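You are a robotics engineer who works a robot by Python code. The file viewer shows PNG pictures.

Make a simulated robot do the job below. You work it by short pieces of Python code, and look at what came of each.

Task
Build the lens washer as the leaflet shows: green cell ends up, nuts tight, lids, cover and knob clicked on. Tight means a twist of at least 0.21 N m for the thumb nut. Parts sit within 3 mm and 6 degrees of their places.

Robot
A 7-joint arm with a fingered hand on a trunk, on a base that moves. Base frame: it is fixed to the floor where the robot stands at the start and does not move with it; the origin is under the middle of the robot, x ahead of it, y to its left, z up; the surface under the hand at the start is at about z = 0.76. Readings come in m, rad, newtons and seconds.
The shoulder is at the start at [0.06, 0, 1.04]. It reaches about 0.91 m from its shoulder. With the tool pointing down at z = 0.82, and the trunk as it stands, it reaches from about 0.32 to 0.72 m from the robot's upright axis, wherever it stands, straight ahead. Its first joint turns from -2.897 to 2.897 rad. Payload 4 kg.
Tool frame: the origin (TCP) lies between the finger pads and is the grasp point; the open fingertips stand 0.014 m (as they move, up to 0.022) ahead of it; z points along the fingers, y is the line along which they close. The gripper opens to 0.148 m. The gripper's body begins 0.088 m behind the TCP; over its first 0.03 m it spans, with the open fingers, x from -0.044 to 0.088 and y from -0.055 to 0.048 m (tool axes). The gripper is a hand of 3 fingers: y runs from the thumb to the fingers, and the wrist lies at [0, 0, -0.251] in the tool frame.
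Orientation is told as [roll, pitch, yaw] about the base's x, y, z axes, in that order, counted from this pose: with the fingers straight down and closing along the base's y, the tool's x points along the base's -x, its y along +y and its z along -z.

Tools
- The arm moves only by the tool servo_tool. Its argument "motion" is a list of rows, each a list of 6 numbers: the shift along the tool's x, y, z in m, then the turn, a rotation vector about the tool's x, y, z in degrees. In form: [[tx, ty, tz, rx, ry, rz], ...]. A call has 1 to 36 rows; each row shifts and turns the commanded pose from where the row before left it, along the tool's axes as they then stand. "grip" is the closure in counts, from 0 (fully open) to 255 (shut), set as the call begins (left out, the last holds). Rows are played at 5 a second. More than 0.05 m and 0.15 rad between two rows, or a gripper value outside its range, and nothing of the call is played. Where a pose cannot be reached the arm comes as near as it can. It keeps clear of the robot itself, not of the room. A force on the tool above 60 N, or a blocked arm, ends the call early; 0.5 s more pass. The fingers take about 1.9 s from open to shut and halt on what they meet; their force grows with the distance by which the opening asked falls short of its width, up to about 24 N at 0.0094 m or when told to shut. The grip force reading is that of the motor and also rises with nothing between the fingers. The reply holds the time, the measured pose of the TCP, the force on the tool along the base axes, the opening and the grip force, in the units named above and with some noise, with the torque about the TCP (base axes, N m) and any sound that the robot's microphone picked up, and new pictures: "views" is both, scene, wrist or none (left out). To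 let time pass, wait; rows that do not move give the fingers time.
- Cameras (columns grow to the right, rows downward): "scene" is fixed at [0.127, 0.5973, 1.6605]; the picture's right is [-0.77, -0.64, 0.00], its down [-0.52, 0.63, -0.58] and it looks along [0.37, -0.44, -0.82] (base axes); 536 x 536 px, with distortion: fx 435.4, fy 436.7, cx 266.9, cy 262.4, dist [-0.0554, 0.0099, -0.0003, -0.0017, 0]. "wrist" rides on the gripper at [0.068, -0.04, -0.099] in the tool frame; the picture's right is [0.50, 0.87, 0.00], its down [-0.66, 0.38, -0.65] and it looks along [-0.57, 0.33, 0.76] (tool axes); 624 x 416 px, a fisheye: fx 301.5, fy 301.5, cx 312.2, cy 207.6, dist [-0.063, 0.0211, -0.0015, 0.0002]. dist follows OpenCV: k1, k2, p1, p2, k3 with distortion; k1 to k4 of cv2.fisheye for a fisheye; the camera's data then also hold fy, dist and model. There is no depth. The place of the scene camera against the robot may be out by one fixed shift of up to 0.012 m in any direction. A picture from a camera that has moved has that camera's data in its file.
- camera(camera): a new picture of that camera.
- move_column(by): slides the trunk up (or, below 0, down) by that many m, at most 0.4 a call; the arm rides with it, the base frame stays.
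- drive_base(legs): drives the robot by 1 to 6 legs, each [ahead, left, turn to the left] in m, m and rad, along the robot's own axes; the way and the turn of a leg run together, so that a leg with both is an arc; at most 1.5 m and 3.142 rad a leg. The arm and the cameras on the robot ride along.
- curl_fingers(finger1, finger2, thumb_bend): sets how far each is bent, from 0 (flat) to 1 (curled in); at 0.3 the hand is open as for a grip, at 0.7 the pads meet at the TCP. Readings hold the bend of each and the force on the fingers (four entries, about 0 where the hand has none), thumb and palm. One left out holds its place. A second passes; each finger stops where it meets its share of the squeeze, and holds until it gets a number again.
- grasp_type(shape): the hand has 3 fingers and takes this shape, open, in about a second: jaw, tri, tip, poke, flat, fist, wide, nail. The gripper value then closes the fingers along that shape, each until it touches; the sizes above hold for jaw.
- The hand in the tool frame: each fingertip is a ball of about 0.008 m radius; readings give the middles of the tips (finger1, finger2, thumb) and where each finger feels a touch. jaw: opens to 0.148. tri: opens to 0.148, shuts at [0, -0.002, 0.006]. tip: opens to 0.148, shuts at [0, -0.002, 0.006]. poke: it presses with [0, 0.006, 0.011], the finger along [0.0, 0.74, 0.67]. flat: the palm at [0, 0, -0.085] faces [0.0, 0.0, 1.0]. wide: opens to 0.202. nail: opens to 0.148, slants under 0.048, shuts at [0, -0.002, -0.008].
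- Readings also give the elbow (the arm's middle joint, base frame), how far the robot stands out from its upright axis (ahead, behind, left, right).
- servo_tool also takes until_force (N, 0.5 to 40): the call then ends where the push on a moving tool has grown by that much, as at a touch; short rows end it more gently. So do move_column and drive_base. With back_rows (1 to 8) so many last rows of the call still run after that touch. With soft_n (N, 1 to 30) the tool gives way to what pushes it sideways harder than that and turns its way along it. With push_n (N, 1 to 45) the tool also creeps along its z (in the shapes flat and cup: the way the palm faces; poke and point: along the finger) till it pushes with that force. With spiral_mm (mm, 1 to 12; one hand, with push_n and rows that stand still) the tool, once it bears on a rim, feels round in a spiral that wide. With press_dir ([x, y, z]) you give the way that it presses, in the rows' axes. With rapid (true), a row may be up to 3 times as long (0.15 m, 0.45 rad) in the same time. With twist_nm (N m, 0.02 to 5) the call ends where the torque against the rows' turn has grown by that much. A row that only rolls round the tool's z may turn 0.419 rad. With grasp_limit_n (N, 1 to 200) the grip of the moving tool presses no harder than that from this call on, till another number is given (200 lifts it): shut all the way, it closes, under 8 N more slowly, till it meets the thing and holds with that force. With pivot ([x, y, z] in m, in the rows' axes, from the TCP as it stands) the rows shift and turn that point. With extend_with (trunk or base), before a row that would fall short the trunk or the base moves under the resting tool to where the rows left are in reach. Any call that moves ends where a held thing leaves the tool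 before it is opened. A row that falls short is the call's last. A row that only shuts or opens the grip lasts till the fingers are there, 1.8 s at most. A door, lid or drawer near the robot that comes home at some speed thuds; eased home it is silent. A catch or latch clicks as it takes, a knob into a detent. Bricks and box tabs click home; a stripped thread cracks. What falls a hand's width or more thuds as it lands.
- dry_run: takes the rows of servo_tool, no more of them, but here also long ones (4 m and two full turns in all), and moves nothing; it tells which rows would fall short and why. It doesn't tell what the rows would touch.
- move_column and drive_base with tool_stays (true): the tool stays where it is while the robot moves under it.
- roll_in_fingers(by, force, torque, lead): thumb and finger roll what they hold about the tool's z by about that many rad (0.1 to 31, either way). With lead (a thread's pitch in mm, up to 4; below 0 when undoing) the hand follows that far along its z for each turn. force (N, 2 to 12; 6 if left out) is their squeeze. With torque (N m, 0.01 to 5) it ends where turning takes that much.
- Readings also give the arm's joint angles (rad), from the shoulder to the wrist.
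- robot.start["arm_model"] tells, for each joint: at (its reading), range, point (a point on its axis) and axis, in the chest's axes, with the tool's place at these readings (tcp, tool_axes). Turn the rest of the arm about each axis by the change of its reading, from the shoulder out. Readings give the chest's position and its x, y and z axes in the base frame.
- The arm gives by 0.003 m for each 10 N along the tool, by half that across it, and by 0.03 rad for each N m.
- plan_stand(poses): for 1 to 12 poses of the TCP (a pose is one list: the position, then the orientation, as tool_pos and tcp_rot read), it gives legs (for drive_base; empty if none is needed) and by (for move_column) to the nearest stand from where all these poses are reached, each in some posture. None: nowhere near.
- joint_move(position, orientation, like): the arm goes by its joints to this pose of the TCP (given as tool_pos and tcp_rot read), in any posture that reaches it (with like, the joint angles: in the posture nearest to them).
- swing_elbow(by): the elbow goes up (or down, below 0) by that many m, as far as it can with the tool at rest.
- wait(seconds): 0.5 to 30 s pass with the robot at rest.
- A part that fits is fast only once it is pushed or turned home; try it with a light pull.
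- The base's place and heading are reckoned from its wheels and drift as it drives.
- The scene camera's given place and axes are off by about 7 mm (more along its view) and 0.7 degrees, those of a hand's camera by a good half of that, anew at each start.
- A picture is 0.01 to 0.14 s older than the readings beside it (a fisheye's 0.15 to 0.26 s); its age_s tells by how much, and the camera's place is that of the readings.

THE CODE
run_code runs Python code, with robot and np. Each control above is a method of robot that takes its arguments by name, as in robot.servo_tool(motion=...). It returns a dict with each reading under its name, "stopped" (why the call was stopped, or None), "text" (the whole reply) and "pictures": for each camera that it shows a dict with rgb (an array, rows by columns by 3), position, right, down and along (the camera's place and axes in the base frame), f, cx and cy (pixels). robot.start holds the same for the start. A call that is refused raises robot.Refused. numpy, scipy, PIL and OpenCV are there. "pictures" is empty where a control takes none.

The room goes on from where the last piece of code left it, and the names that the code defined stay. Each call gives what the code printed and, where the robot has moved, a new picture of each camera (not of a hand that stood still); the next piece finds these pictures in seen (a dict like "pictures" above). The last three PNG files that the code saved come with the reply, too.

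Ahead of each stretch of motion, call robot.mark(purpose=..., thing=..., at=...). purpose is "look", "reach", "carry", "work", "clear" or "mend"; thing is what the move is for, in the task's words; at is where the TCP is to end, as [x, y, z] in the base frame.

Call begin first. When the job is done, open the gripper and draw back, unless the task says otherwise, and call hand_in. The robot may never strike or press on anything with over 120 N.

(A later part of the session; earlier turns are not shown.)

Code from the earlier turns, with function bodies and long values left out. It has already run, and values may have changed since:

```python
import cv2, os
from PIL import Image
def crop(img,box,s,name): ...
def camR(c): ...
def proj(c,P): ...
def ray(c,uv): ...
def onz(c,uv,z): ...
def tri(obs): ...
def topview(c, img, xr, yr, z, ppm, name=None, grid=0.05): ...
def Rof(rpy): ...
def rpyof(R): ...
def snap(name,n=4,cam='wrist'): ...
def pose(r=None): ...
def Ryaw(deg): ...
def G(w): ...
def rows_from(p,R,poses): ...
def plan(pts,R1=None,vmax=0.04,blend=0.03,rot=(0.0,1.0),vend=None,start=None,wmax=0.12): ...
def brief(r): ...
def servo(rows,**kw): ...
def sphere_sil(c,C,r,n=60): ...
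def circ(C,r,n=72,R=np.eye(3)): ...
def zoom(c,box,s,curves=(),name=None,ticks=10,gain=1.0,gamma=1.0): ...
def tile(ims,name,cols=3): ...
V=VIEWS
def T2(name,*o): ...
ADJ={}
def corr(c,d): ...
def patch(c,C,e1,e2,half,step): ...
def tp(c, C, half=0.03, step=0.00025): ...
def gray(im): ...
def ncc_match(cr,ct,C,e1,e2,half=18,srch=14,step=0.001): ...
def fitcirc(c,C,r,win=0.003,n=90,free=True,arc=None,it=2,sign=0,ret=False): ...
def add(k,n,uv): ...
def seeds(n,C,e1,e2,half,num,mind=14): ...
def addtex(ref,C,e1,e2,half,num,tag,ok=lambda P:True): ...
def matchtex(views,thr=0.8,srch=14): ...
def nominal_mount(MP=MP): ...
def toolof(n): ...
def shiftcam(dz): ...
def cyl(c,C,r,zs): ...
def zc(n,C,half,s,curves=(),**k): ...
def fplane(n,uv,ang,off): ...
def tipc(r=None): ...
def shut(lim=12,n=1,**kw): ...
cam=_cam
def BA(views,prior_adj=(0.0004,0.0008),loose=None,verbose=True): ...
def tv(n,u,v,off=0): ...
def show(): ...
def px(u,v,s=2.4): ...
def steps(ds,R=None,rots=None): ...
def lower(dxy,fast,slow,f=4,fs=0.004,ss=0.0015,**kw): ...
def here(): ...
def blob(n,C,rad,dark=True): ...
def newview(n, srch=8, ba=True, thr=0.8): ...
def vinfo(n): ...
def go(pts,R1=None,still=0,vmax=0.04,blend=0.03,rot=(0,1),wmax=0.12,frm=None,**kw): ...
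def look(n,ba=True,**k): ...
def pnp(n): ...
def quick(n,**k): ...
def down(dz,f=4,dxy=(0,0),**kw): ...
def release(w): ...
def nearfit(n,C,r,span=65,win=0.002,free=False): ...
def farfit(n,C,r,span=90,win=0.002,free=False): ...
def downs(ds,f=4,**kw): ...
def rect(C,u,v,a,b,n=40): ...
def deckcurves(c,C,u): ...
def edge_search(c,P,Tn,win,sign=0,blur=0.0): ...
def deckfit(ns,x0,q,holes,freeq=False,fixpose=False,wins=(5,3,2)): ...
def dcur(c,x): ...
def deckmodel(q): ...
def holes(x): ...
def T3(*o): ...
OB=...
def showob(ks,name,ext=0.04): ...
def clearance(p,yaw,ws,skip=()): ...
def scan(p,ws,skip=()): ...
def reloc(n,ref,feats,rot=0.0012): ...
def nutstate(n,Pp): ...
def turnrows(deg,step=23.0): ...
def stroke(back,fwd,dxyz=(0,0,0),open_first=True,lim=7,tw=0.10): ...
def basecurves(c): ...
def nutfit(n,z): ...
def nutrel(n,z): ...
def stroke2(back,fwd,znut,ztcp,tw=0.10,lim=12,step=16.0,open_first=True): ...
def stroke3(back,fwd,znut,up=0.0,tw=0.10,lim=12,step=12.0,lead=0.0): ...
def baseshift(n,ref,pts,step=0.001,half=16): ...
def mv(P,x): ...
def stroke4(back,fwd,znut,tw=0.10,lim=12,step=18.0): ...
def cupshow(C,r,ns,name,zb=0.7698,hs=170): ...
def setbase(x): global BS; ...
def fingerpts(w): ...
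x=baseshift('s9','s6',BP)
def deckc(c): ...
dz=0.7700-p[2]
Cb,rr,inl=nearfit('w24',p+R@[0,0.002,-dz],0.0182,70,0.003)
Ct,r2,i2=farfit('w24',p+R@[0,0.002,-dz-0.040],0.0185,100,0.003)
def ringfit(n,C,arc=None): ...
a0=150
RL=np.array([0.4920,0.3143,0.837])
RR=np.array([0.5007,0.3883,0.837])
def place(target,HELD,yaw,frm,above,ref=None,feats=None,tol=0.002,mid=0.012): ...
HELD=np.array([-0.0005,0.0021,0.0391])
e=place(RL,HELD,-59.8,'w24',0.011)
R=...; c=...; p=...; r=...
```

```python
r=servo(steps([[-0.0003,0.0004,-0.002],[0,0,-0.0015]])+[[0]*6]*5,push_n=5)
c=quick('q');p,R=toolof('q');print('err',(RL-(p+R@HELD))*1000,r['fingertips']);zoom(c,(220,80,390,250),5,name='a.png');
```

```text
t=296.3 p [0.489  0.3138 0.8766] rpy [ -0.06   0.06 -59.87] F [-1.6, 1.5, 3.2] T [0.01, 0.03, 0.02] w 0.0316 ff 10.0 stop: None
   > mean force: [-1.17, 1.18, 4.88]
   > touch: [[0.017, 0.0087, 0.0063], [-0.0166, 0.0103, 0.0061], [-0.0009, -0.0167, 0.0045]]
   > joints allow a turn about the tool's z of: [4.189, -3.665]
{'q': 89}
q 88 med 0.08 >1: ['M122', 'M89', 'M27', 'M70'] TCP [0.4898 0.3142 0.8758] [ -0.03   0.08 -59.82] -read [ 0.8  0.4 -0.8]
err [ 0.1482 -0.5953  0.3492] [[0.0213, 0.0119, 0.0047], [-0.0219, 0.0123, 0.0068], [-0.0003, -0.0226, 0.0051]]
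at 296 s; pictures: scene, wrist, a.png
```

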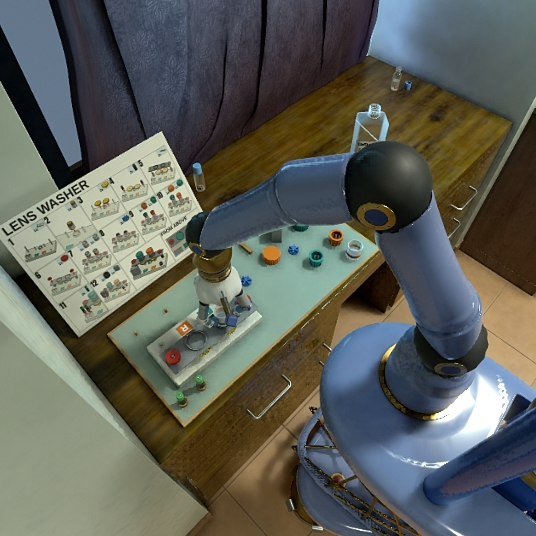

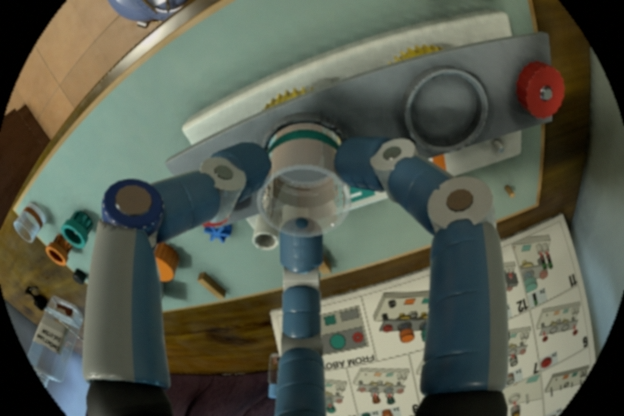

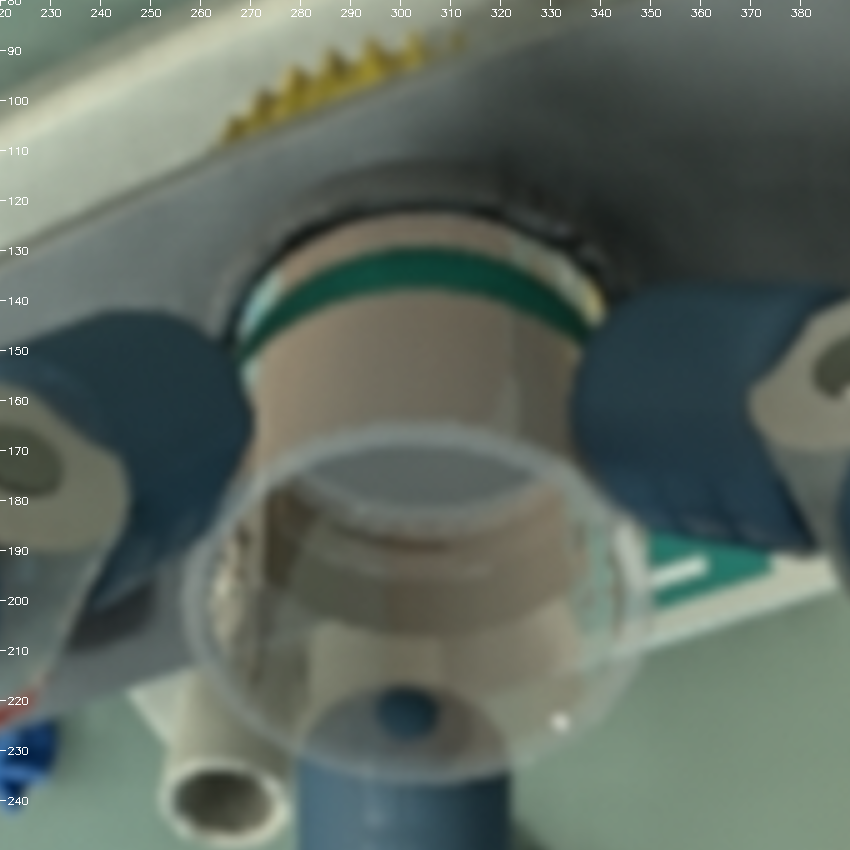

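```python
V['w25']=V['q'];ADJ['w25']=ADJ['q']
robot.mark(purpose='clear',thing='teal cup',at=[0.49,0.314,0.91])
release(0.052)
OB['tcup']=([0.4915,0.3146,0.877],0.0185)
g=np.array(OB['ocup'][0]);p,R=toolof('q')
robot.mark(purpose='reach',thing='orange cup',at=[g[0],g[1],0.809])
r=go([[p[0],p[1],0.935],[g[0],g[1],0.90],[g[0],g[1],0.832]],Ryaw(-90),still=2,blend=0.03,rot=(0.15,0.85),vmax=0.045,frm='q')
c=look('w26');p,R=toolof('w26');s=snap('s10',6,'scene');ADJ['s10']=ADJ['s0']
C,rr,inl=fitcirc(c,g,0.0185,0.002);print(C,rr,inl,r['fingertips'])
zoom(c,(200,60,420,260),5,cyl(c,g,0.0185,[g[2],0.7698]),name='a.png',ticks=20);
```

```text
t=298.4 p [0.489  0.314  0.8766] rpy [ -0.06   0.06 -59.87] F [0.1, -0.4, 0.0] T [0.01, -0.01, -0.01] w 0.0527 ff 0.1 stop: None
   > mean force: [-0.23, -0.16, 0.51]
   > joints allow a turn about the tool's z of: [4.189, -3.665]
t=302.2 p [ 0.395  -0.0589  0.8316] rpy [  0.4    0.17 -90.13] F [0.5, -0.1, 0.1] T [0.0, -0.01, 0.05] w 0.0529 ff 0.1 stop: None
   > mean force: [0.06, 0.2, -0.07]
   > joints allow a turn about the tool's z of: [4.712, -3.316]
{'w26': 2}
w26 2 med 0.11 >1: [] TCP [ 0.3959 -0.0582  0.8309] [  0.27   0.1  -90.15] -read [ 0.9  0.7 -0.7]
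[ 0.3953 -0.0565  0.81  ] 0.017455070264665355 0.4777777777777778 [[0.0297, 0.0166, 0.0054], [-0.0299, 0.0162, 0.0068], [0.0007, -0.0341, 0.0058]]
at 302 s; pictures: scene, wrist, a.png
```

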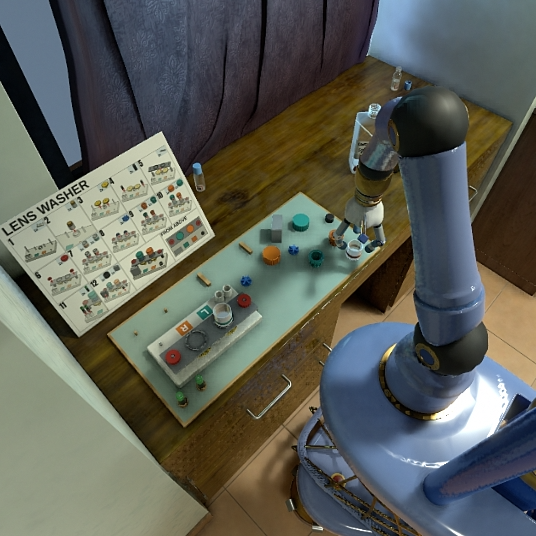

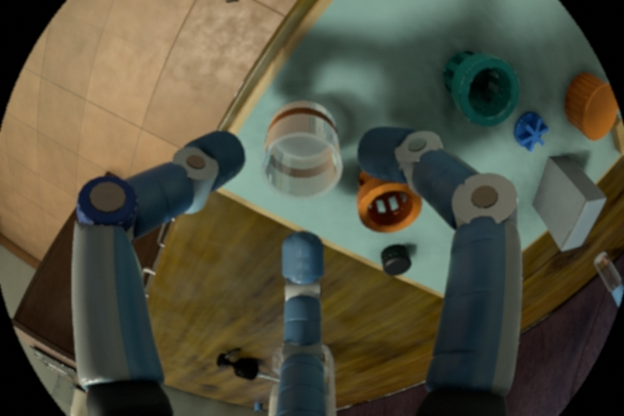

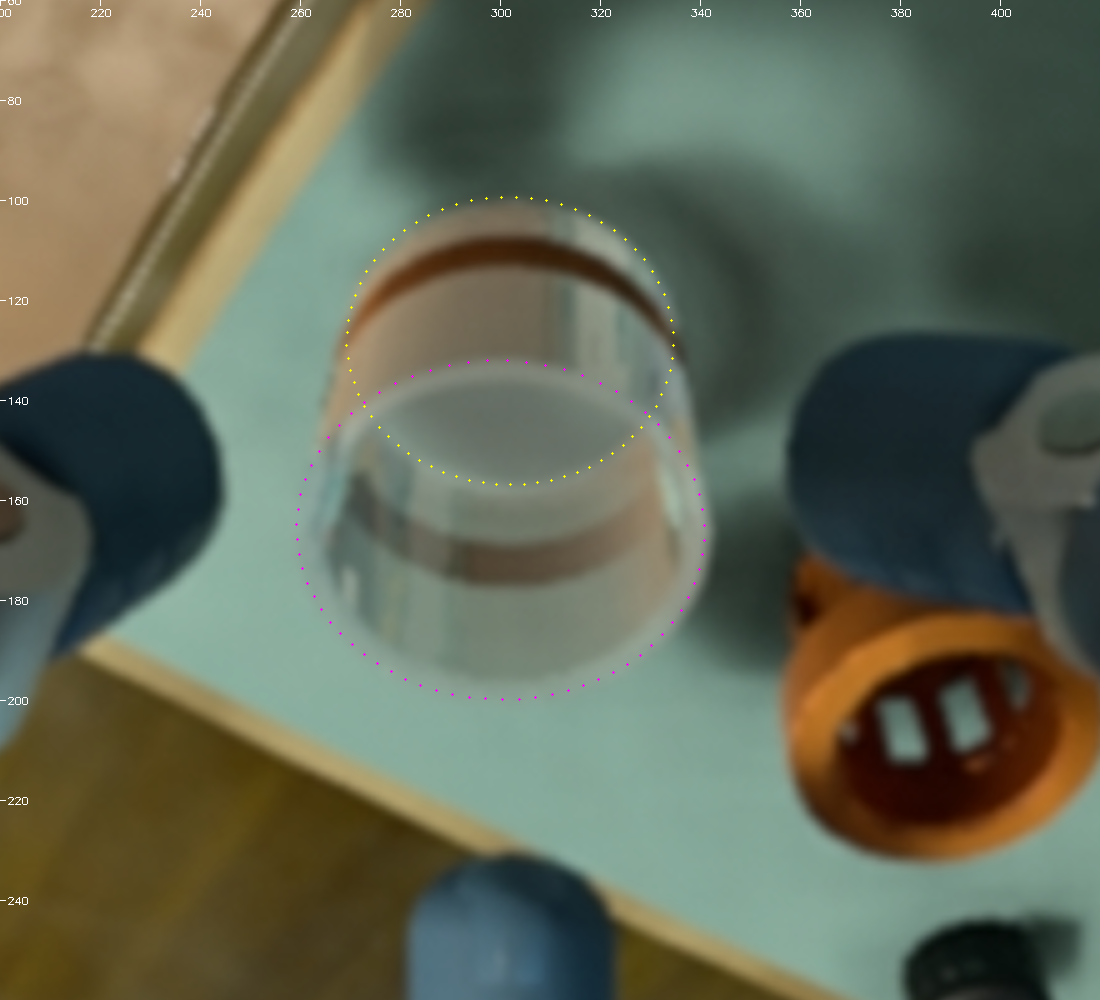

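```python
r=servo(steps([[-0.0002,0.0002,-0.006],[0,0,-0.010],[0,0,-0.006]]))
r=shut(7,n=2)
c=quick('q');p,R=toolof('q');dz=0.770-p[2]
assert 0.028<r['gripper_width']<0.038
robot.mark(purpose='carry',thing='orange cup',at=[RR[0],RR[1],0.876])
r=go([[p[0],p[1],0.935],[RR[0],RR[1],0.95],[RR[0],RR[1],0.912]],Ryaw(-70),still=2,blend=0.025,rot=(0.2,0.9),frm='q',grasp_limit_n=10,vmax=0.045)
c=look('w27');p,R=toolof('w27');print(r['fingertips'],tipc(),dz)
Cb,rr,inl=nearfit('w27',p+R@[0,0.0,-dz],0.0182,70,0.003);Ct,r2,i2=farfit('w27',p+R@[0,0.0,-dz-0.040],0.0185,100,0.003)
print('bottom',R.T@(Cb-p)*1000,inl,'top',R.T@(Ct-p)*1000,i2);print(ringfit('w27',RR,(140-100,140+100)))
zoom(c,(220,60,390,250),6,cyl(c,Cb,0.0182,[Cb[2]])+cyl(c,Ct,0.0185,[Ct[2]])+cyl(c,RR,0.0228,[0.843])+cyl(c,RR,0.020,[0.843]),ticks=10,name='a.png');
```

```text
t=303.2 p [ 0.3943 -0.0591  0.807 ] rpy [  0.4    0.17 -90.13] F [0.6, -0.8, 0.0] T [0.03, 0.01, 0.0] w 0.0529 ff 0.0 stop: None
   > joints allow a turn about the tool's z of: [4.712, -3.316]
t=304.6 p [ 0.3943 -0.059   0.8071] rpy [  0.4    0.17 -90.13] F [0.8, -0.3, -0.4] T [0.02, 0.0, 0.0] w 0.0351 ff 4.9 stop: None
   > mean force: [-0.01, 0.05, 0.16]
   > touch: [[0.017, 0.0076, 0.006], [-0.0155, 0.009, 0.0067], [-0.0001, -0.0201, 0.0057]]
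   > joints allow a turn about the tool's z of: [4.712, -3.316]
[[0.0224, 0.0118, 0.0063], [-0.021, 0.0124, 0.0055], [0.0001, -0.0267, 0.0055]] [3.9, 4.4, 0.1, 0.0, 4.2, 0.0] (array([ 0.0005, -0.0012,  0.0058]), np.float64(0.025470933159919704))
{'q': 1}
q 1 med 0.12 >1: [] TCP [ 0.3952 -0.0588  0.8076] [  0.41  -0.01 -90.12] -read [0.9 0.2 0.5]
t=309.2 p [0.4973 0.3887 0.91  ] rpy [ -0.23   0.23 -69.96] F [0.0, -0.1, 0.2] T [0.01, 0.0, 0.0] w 0.0349 ff 7.4 stop: None
   > mean force: [0.29, 0.19, -0.41]
   > touch: [[0.0171, 0.0088, 0.0049], [-0.0144, 0.0094, 0.0058], [-0.0009, -0.0199, 0.0066]]
   > joints allow a turn about the tool's z of: [3.665, -4.014]
{'w27': 72}
w27 72 med 0.06 >1: ['M68'] TCP [0.4994 0.3892 0.9109] [ -0.24   0.19 -69.9 ] -read [2.1 0.5 0.9]
[[0.0206, 0.0119, 0.0045], [-0.0203, 0.011, 0.0067], [-0.0006, -0.0245, 0.0056]] (array([ 0.0004, -0.0007,  0.0056]), np.float64(0.02380262266739652)) -0.03763510367128842
bottom [ 1.1322  0.0637 37.6387] 0.525 top [ 0.5043 -0.6344 -2.3605] 0.7
[(array([0.5013, 0.3875, 0.843 ]), np.float64(0.02291164057080151), np.float64(0.8166666666666667)), (array([0.5013, 0.3876, 0.843 ]), np.float64(0.021008613867038964), np.float64(0.8))]
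at 309 s; pictures: scene, wrist, a.png
```

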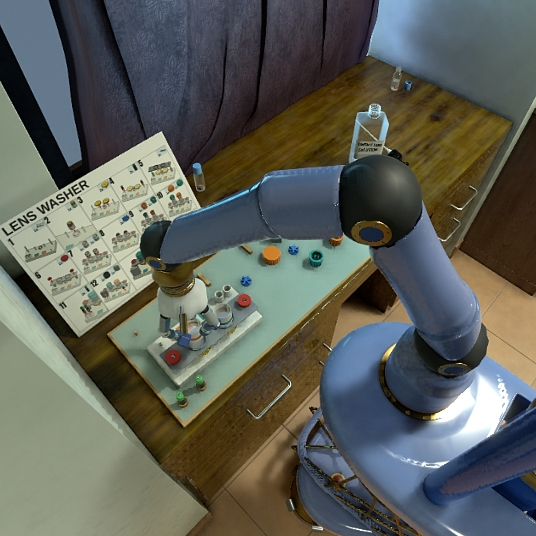

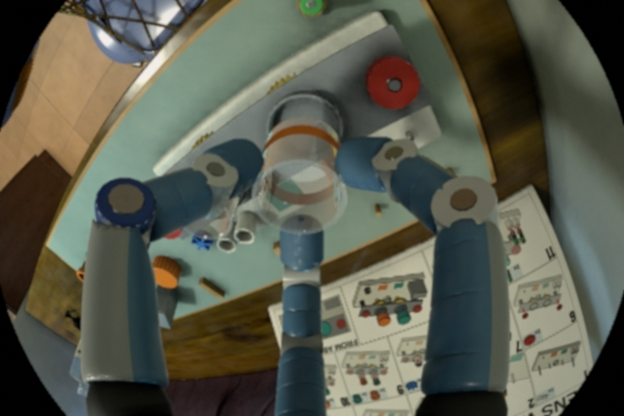

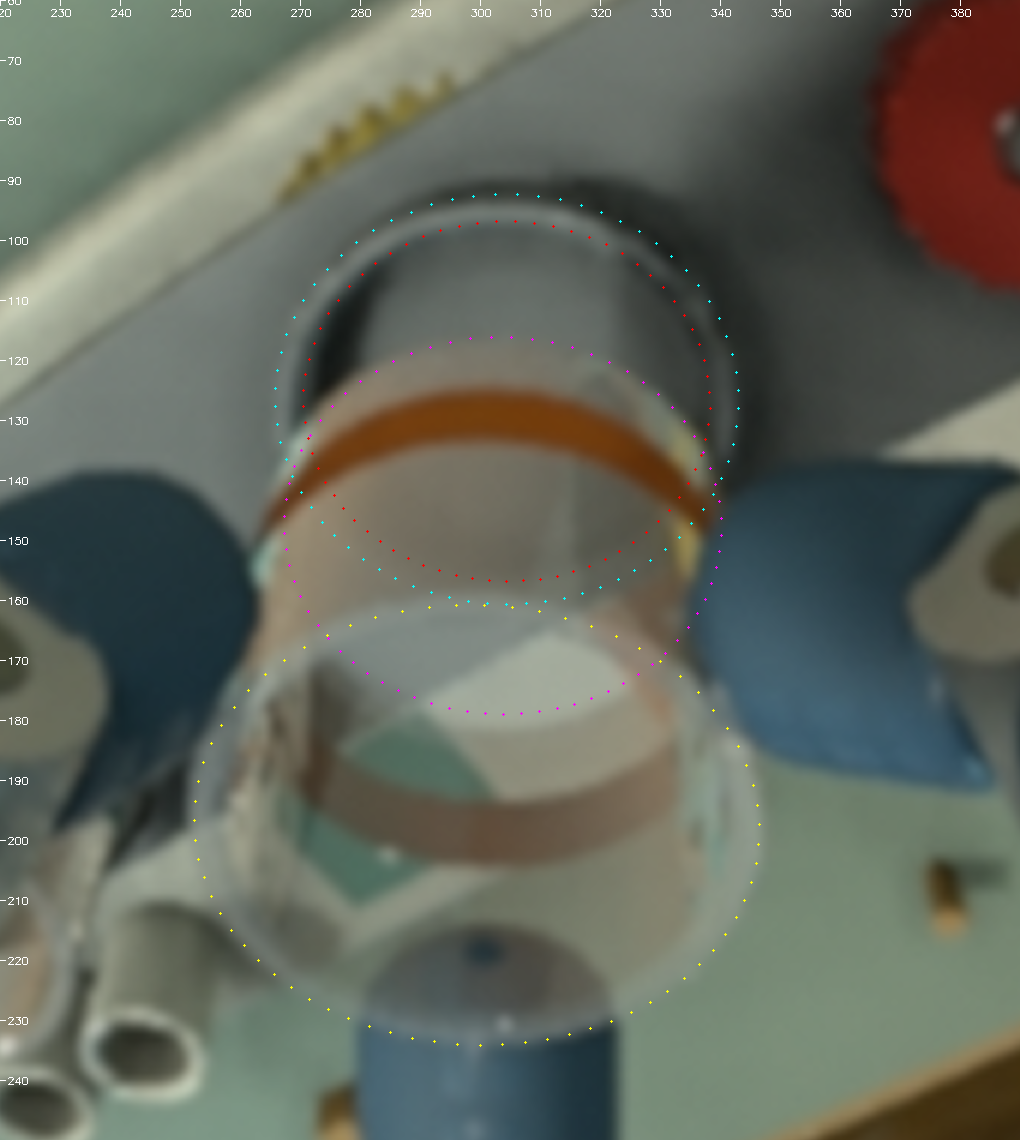

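```python
RR=np.array([0.5006,0.3881,0.837]);RL=np.array([0.4915,0.3146,0.837])
HELD=np.array([0.0007,-0.0005,0.0376])
e=place(RR,HELD,-70,'w27',0.010)
if np.hypot(*e[:2])<0.0025:
    k=0.7 if np.hypot(*e[:2])>0.0007 else 0
    r=servo(steps([[e[0]*k,e[1]*k,-0.002],[0,0,-0.002],[0,0,-0.002],[0,0,-0.0015]])+[[0]*6]*6,push_n=4)
    c=quick('q');p,R=toolof('q');print('err',(RR-(p+R@HELD))*1000);zoom(c,(220,80,390,250),5,name='a.png');
```

```text
t=310.1 p [0.4996 0.3858 0.8851] rpy [ -0.29  -0.23 -69.96] F [-0.5, -0.2, -0.2] T [-0.01, 0.01, 0.01] w 0.0347 ff 7.0 stop: None
   > mean force: [0.43, -0.28, -0.27]
   > touch: [[0.0165, 0.0079, 0.0053], [-0.0148, 0.0103, 0.0056], [-0.0013, -0.0201, 0.006]]
   > joints allow a turn about the tool's z of: [3.665, -4.014]
{'q': 62}
q 62 med 0.07 >1: ['M109'] TCP [0.5013 0.3877 0.8858] [ -0.2   -0.23 -69.91] -read [1.7 1.9 0.7]
err [  0.0609   0.1386 -11.1512]
t=312.3 p [0.4999 0.3851 0.8747] rpy [ -0.23  -0.23 -70.02] F [0.1, -0.2, 4.6] T [-0.01, 0.05, -0.04] w 0.0351 ff 10.9 stop: None
   > mean force: [-0.34, -0.33, 4.44]
   > touch: [[0.0173, 0.0092, 0.0048], [-0.0152, 0.0101, 0.0059], [-0.0008, -0.019, 0.0046]]
   > joints allow a turn about the tool's z of: [3.665, -4.014]
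{'q': 55}
q 55 med 0.05 >1: [] TCP [0.5008 0.3873 0.8745] [ -0.13  -0.19 -69.89] -read [ 0.9  2.2 -0.2]
err [0.5119 0.4096 0.1121]
at 312 s; pictures: scene, wrist, a.png
```

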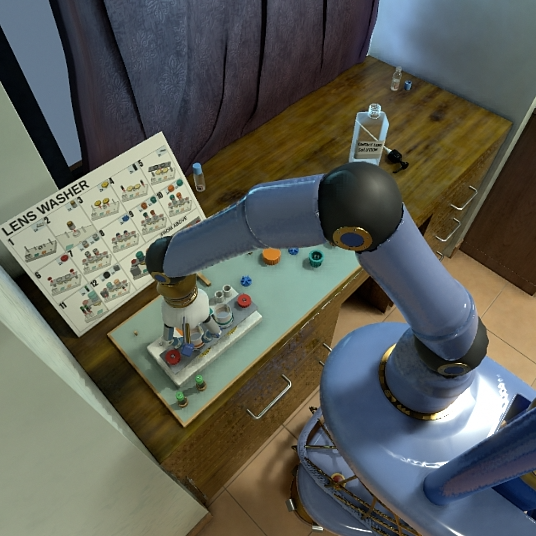

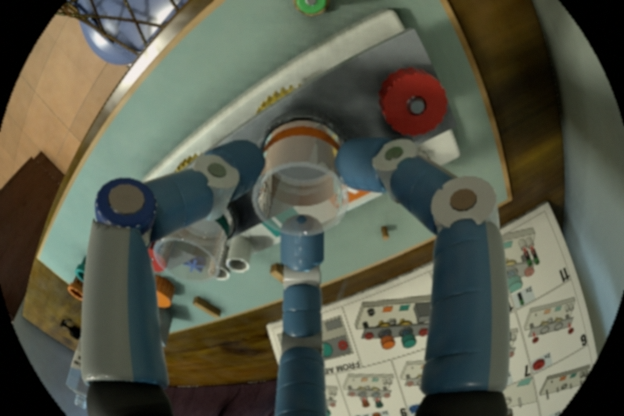

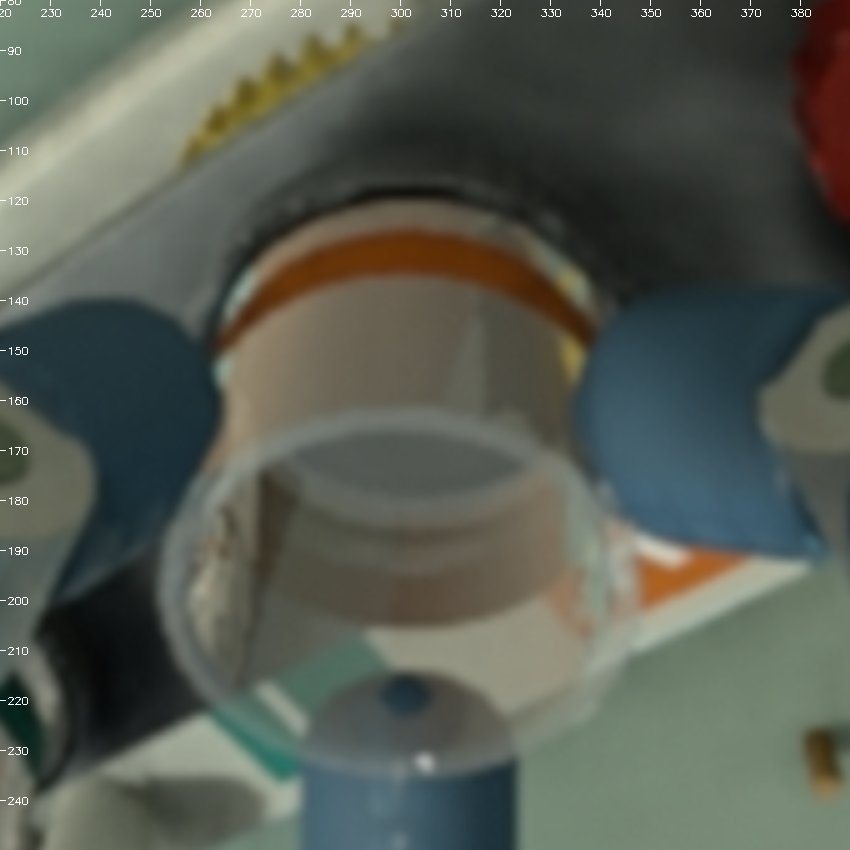

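```python
V['w28']=V['q'];ADJ['w28']=ADJ['q'];OB['ocup']=([RR[0],RR[1],0.877],0.0185)
P1,e=T3(('w3',(782/2.4-.3,94/2.4-.3)),('w2',(756/2.4-.3,301/2.4-.3)),('w5',(338,64)),('w20',(134,11)));print(P1,e)
P2,e=T3(('w17',(143.5,88)),('d0',(118.5,111)),('w15',(216,145)));print(P2,e)
ims=[zc(n,P-[0,0,0.004],h,220/h,cyl(cam(n),P,0.012,[P[2],0.7698])+[proj(cam(n),P)],gain=1.3) for n,P,h in(('w5',P1,45),('w26',P1,25),('w14',P1,25),('d0',P2,40),('n2',P2,25),('n4',P2,25))]
tile(ims,'a.png',3)
ims=[]
for n,k,h in(('w5','tbask',60),('w26','tbask',50),('w14','tbask',45),('w5','obask',50),('w20','obask',35),('n2','tbask',30)):
    P=np.array(OB[k][0]);c=cam(n);ims.append(zc(n,P-[0,0,0.012],h,220/h,cyl(c,P,0.0195,[P[2],P[2]-0.01])+cyl(c,P,0.015,[0.7698]),gamma=0.7))
tile(ims,'b.png',3)
```

```text
[0.5222 0.0297 0.7749] 2.6
[0.5506 0.179  0.7769] 1.5
at 312 s; pictures: a.png, b.png
```

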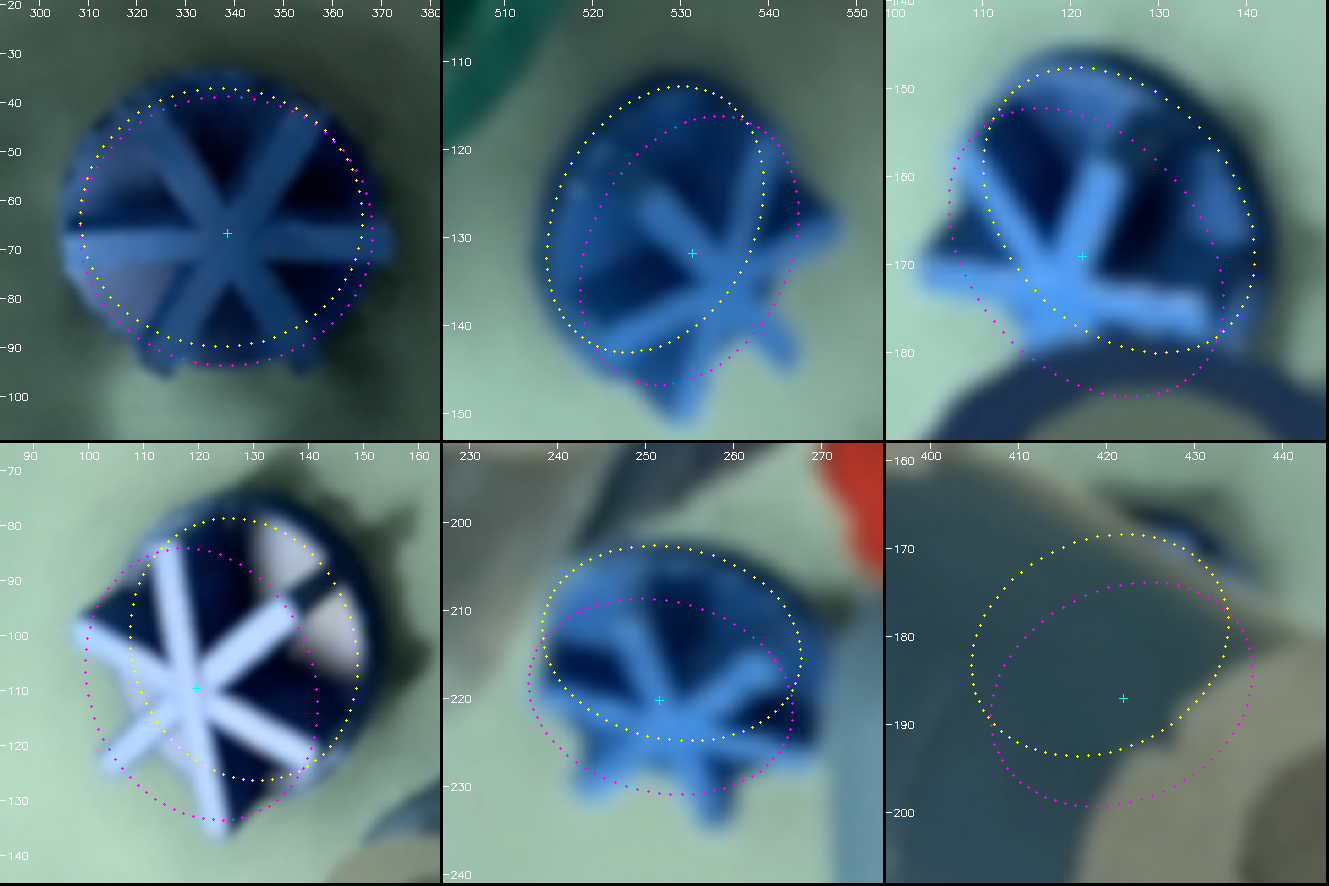

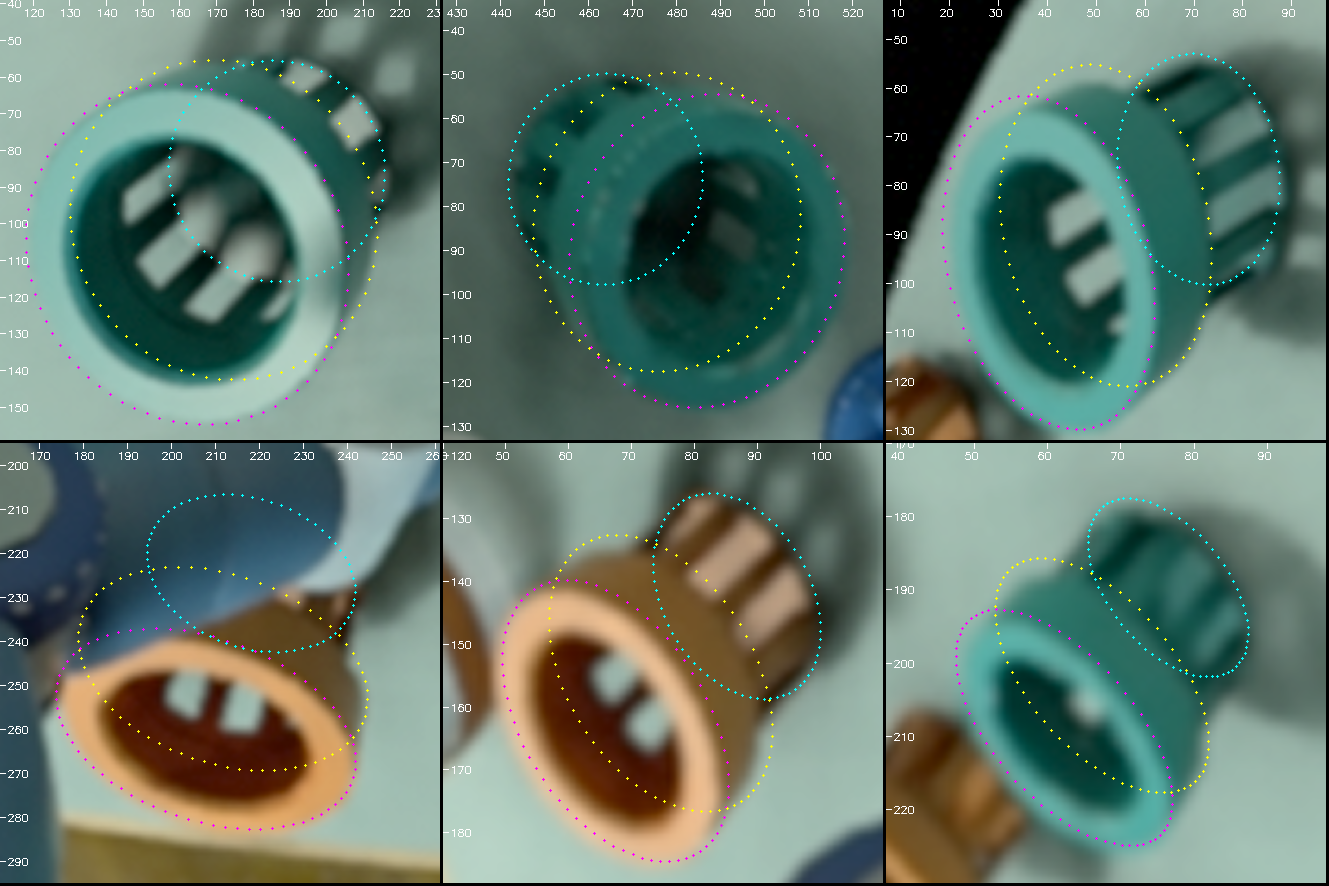

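View /workdir/runs/start0/leaf.png

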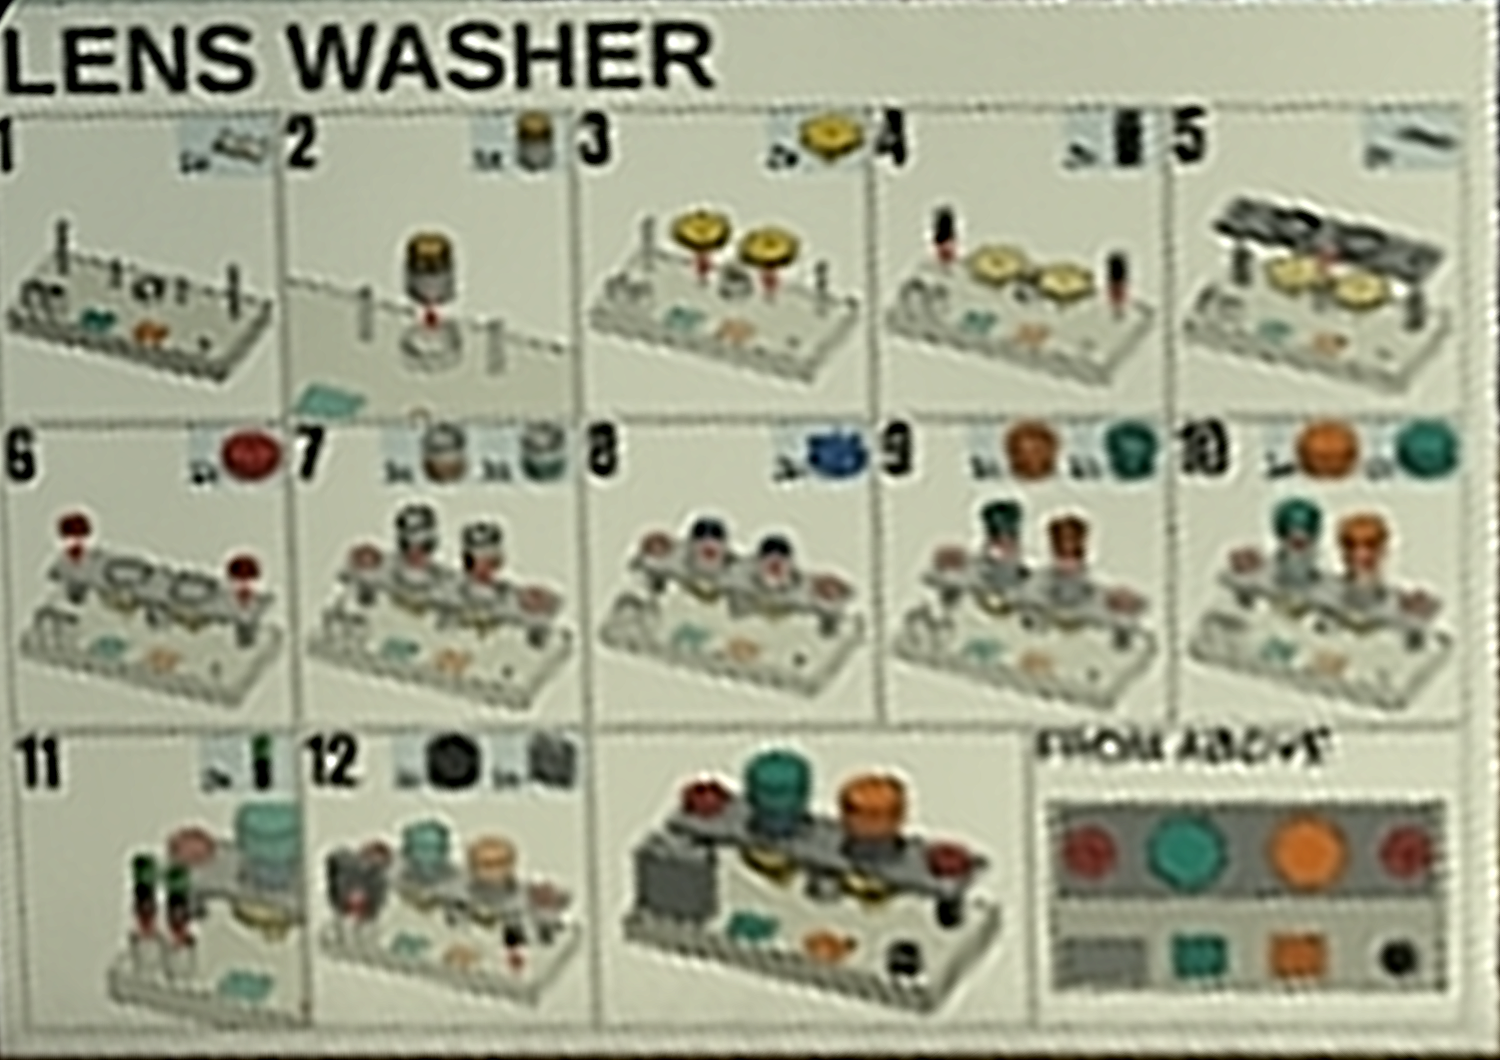

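```python
c=snap('s11',4,'scene');ADJ['s11']=ADJ['s0'];crop(c['rgb'],(0,0,536,536),2,'a.png')
for n in V:
    if n.startswith('w') or n in('t','q','h0'):
        p,R=toolof(n);c=cam(n)
        print(n,p.round(3),[ (proj(c,OB[k][0])[0].round(0),round(float(np.linalg.norm(c['position']-OB[k][0])),3)) for k in('imp1','imp2')])
```

```text
w0 [ 0.395 -0.03   1.014] [(array([300., 167.]), 0.392), (array([377., 221.]), 0.467)]
w1 [0.436 0.147 1.015] [(array([186.,  85.]), 0.372), (array([285., 151.]), 0.383)]
w2 [0.501 0.01  0.904] [(array([315., 126.]), 0.241), (array([424., 216.]), 0.321)]
w3 [ 0.51  -0.023  0.846] [(array([325.,  39.]), 0.161), (array([ 381., -182.]), 0.208)]
w4 [ 0.508 -0.017  0.801] [(array([336.,  69.]), 0.119), (array([ 409., -217.]), 0.172)]
w5 [ 0.507 -0.017  0.801] [(array([337.,  68.]), 0.119), (array([ 410., -219.]), 0.172)]
w6 [0.498 0.314 0.904] [(array([125., 236.]), 0.402), (array([218., 205.]), 0.305)]
w7 [0.5   0.347 0.843] [(array([ 21., 203.]), 0.376), (array([116., 212.]), 0.27)]
t [0.498 0.345 0.823] [(array([ 14., 216.]), 0.368), (array([109., 230.]), 0.259)]
w8 [0.497 0.346 0.83 ] [(array([ 17., 213.]), 0.371), (array([112., 226.]), 0.263)]
w9 [0.637 0.363 0.85 ] [(array([-35.,   7.]), 0.366), (array([58., -3.]), 0.242)]
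q [0.501 0.387 0.874] [(array([127., 290.]), 0.457), (array([192., 263.]), 0.339)]
w10 [0.495 0.309 0.893] [(array([ 45., 136.]), 0.361), (array([157., 155.]), 0.278)]
w11 [0.5   0.386 0.891] [(array([ 55., 216.]), 0.442), (array([132., 208.]), 0.333)]
h0 [0.61  0.318 0.806] [(array([-21., 177.]), 0.334), (array([ 59., 146.]), 0.203)]
w12 [0.507 0.442 0.909] [(array([ 43., 209.]), 0.498), (array([106., 202.]), 0.382)]
w13 [0.505 0.443 0.825] [(array([ 15., 251.]), 0.467), (array([ 75., 255.]), 0.341)]
w14 [0.546 0.137 0.81 ] [(array([118., 172.]), 0.187), (array([390., 145.]), 0.148)]
w15 [0.488 0.251 0.913] [(array([ 83., 113.]), 0.329), (array([215., 145.]), 0.274)]
w16 [0.487 0.252 0.827] [(array([ 30., 162.]), 0.279), (array([184., 211.]), 0.209)]
w17 [0.64  0.173 0.814] [(array([104., 250.]), 0.266), (array([142.,  86.]), 0.158)]
w18 [0.514 0.347 0.873] [(array([222., 319.]), 0.432), (array([274., 267.]), 0.31)]
w19 [0.514 0.346 0.838] [(array([216., 340.]), 0.417), (array([269., 294.]), 0.289)]
w20 [ 0.625 -0.048  0.842] [(array([129.,   9.]), 0.187), (array([ 198., -209.]), 0.231)]
w21 [0.49  0.253 0.892] [(array([340., 282.]), 0.364), (array([379., 178.]), 0.261)]
w22 [0.504 0.445 0.897] [(array([-16., -59.]), 0.433), (array([43., -0.]), 0.325)]
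w23 [0.431 0.382 0.839] [(array([274., 360.]), 0.465), (array([336., 324.]), 0.347)]
w24 [0.492 0.313 0.912] [(array([129., 235.]), 0.407), (array([222., 204.]), 0.312)]
w25 [0.49  0.314 0.876] [(array([120., 257.]), 0.389), (array([215., 231.]), 0.288)]
w26 [ 0.396 -0.058  0.831] [(array([534., 134.]), 0.216), (array([639.,  26.]), 0.293)]
w27 [0.499 0.389 0.911] [(array([135., 273.]), 0.475), (array([200., 242.]), 0.362)]
w28 [0.501 0.387 0.874] [(array([127., 290.]), 0.457), (array([192., 263.]), 0.339)]
at 312 s; pictures: a.png
```

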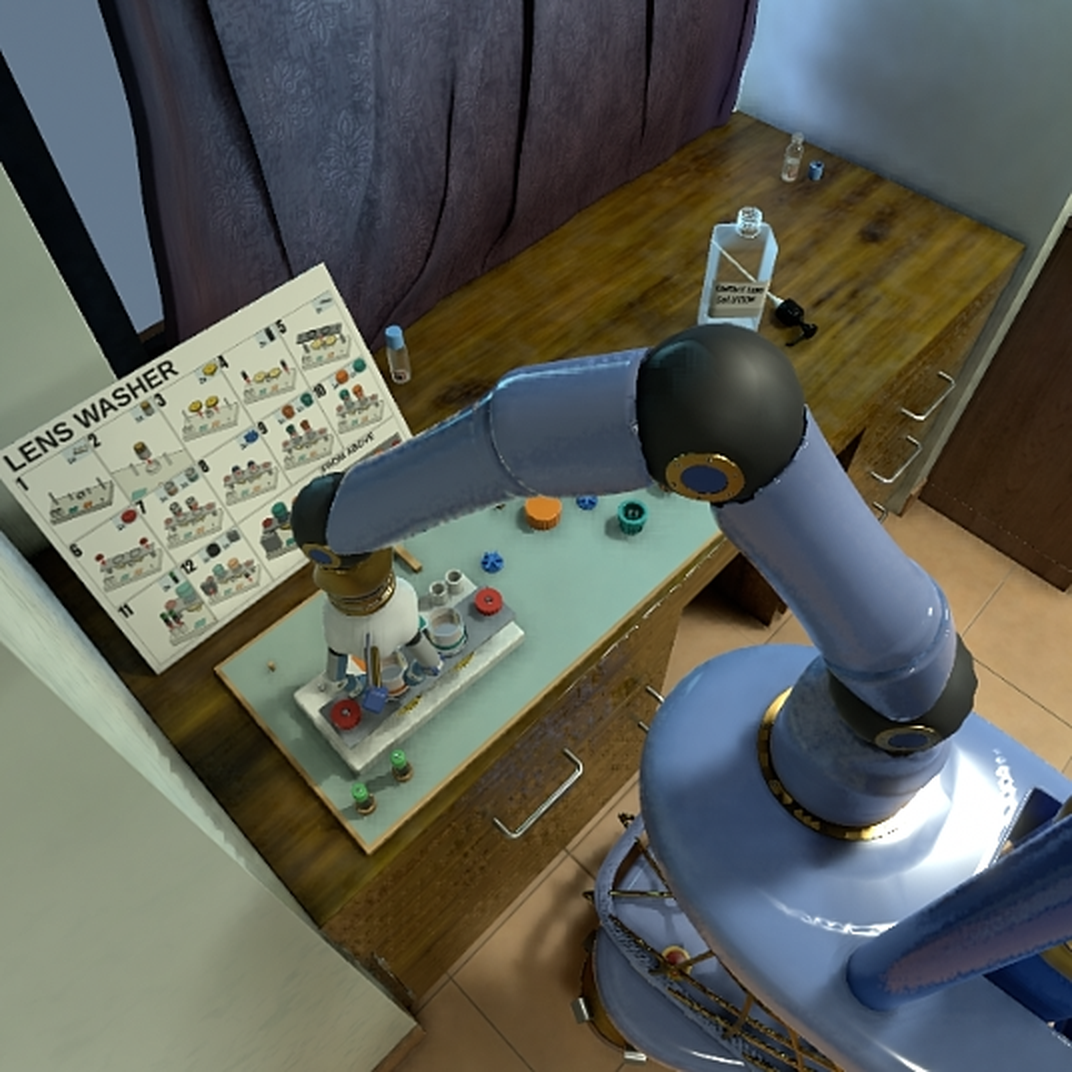

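```python
ims=[zc('w4',OB['imp1'][0],50,5),zc('w5',OB['imp1'][0],50,5),zc('w14',OB['imp2'][0],50,5),zc('w17',OB['imp2'][0],50,5),zc('w14',OB['imp1'][0],50,5),zc('w2',OB['imp1'][0],50,5)]
tile(ims,'a.png')
Image.fromarray(cv2.resize(cam('w28')['rgb'],None,fx=2,fy=2,interpolation=cv2.INTER_CUBIC)).save('b.png')
scan([0.551,0.18,0.7857],[0.027,0.04],('imp2',))
scan([0.5214,0.03,0.7857],[0.027,0.04],('imp1',))
```

```text
-120:18deck -110:13base -100:7base -90:2base -80:-0base -70:-3tubeB -60:-5tubeB -50:-2tubeB -40:2base -30:6base -20:4deck -10:10deck
-120:5olid -110:-0olid -100:-4olid -90:-6olid -80:-6olid -70:-3olid -60:1cover -50:-7cover -40:-13cover -30:-16cover -20:-10cover -10:-2cover
at 312 s; pictures: a.png, b.png
```

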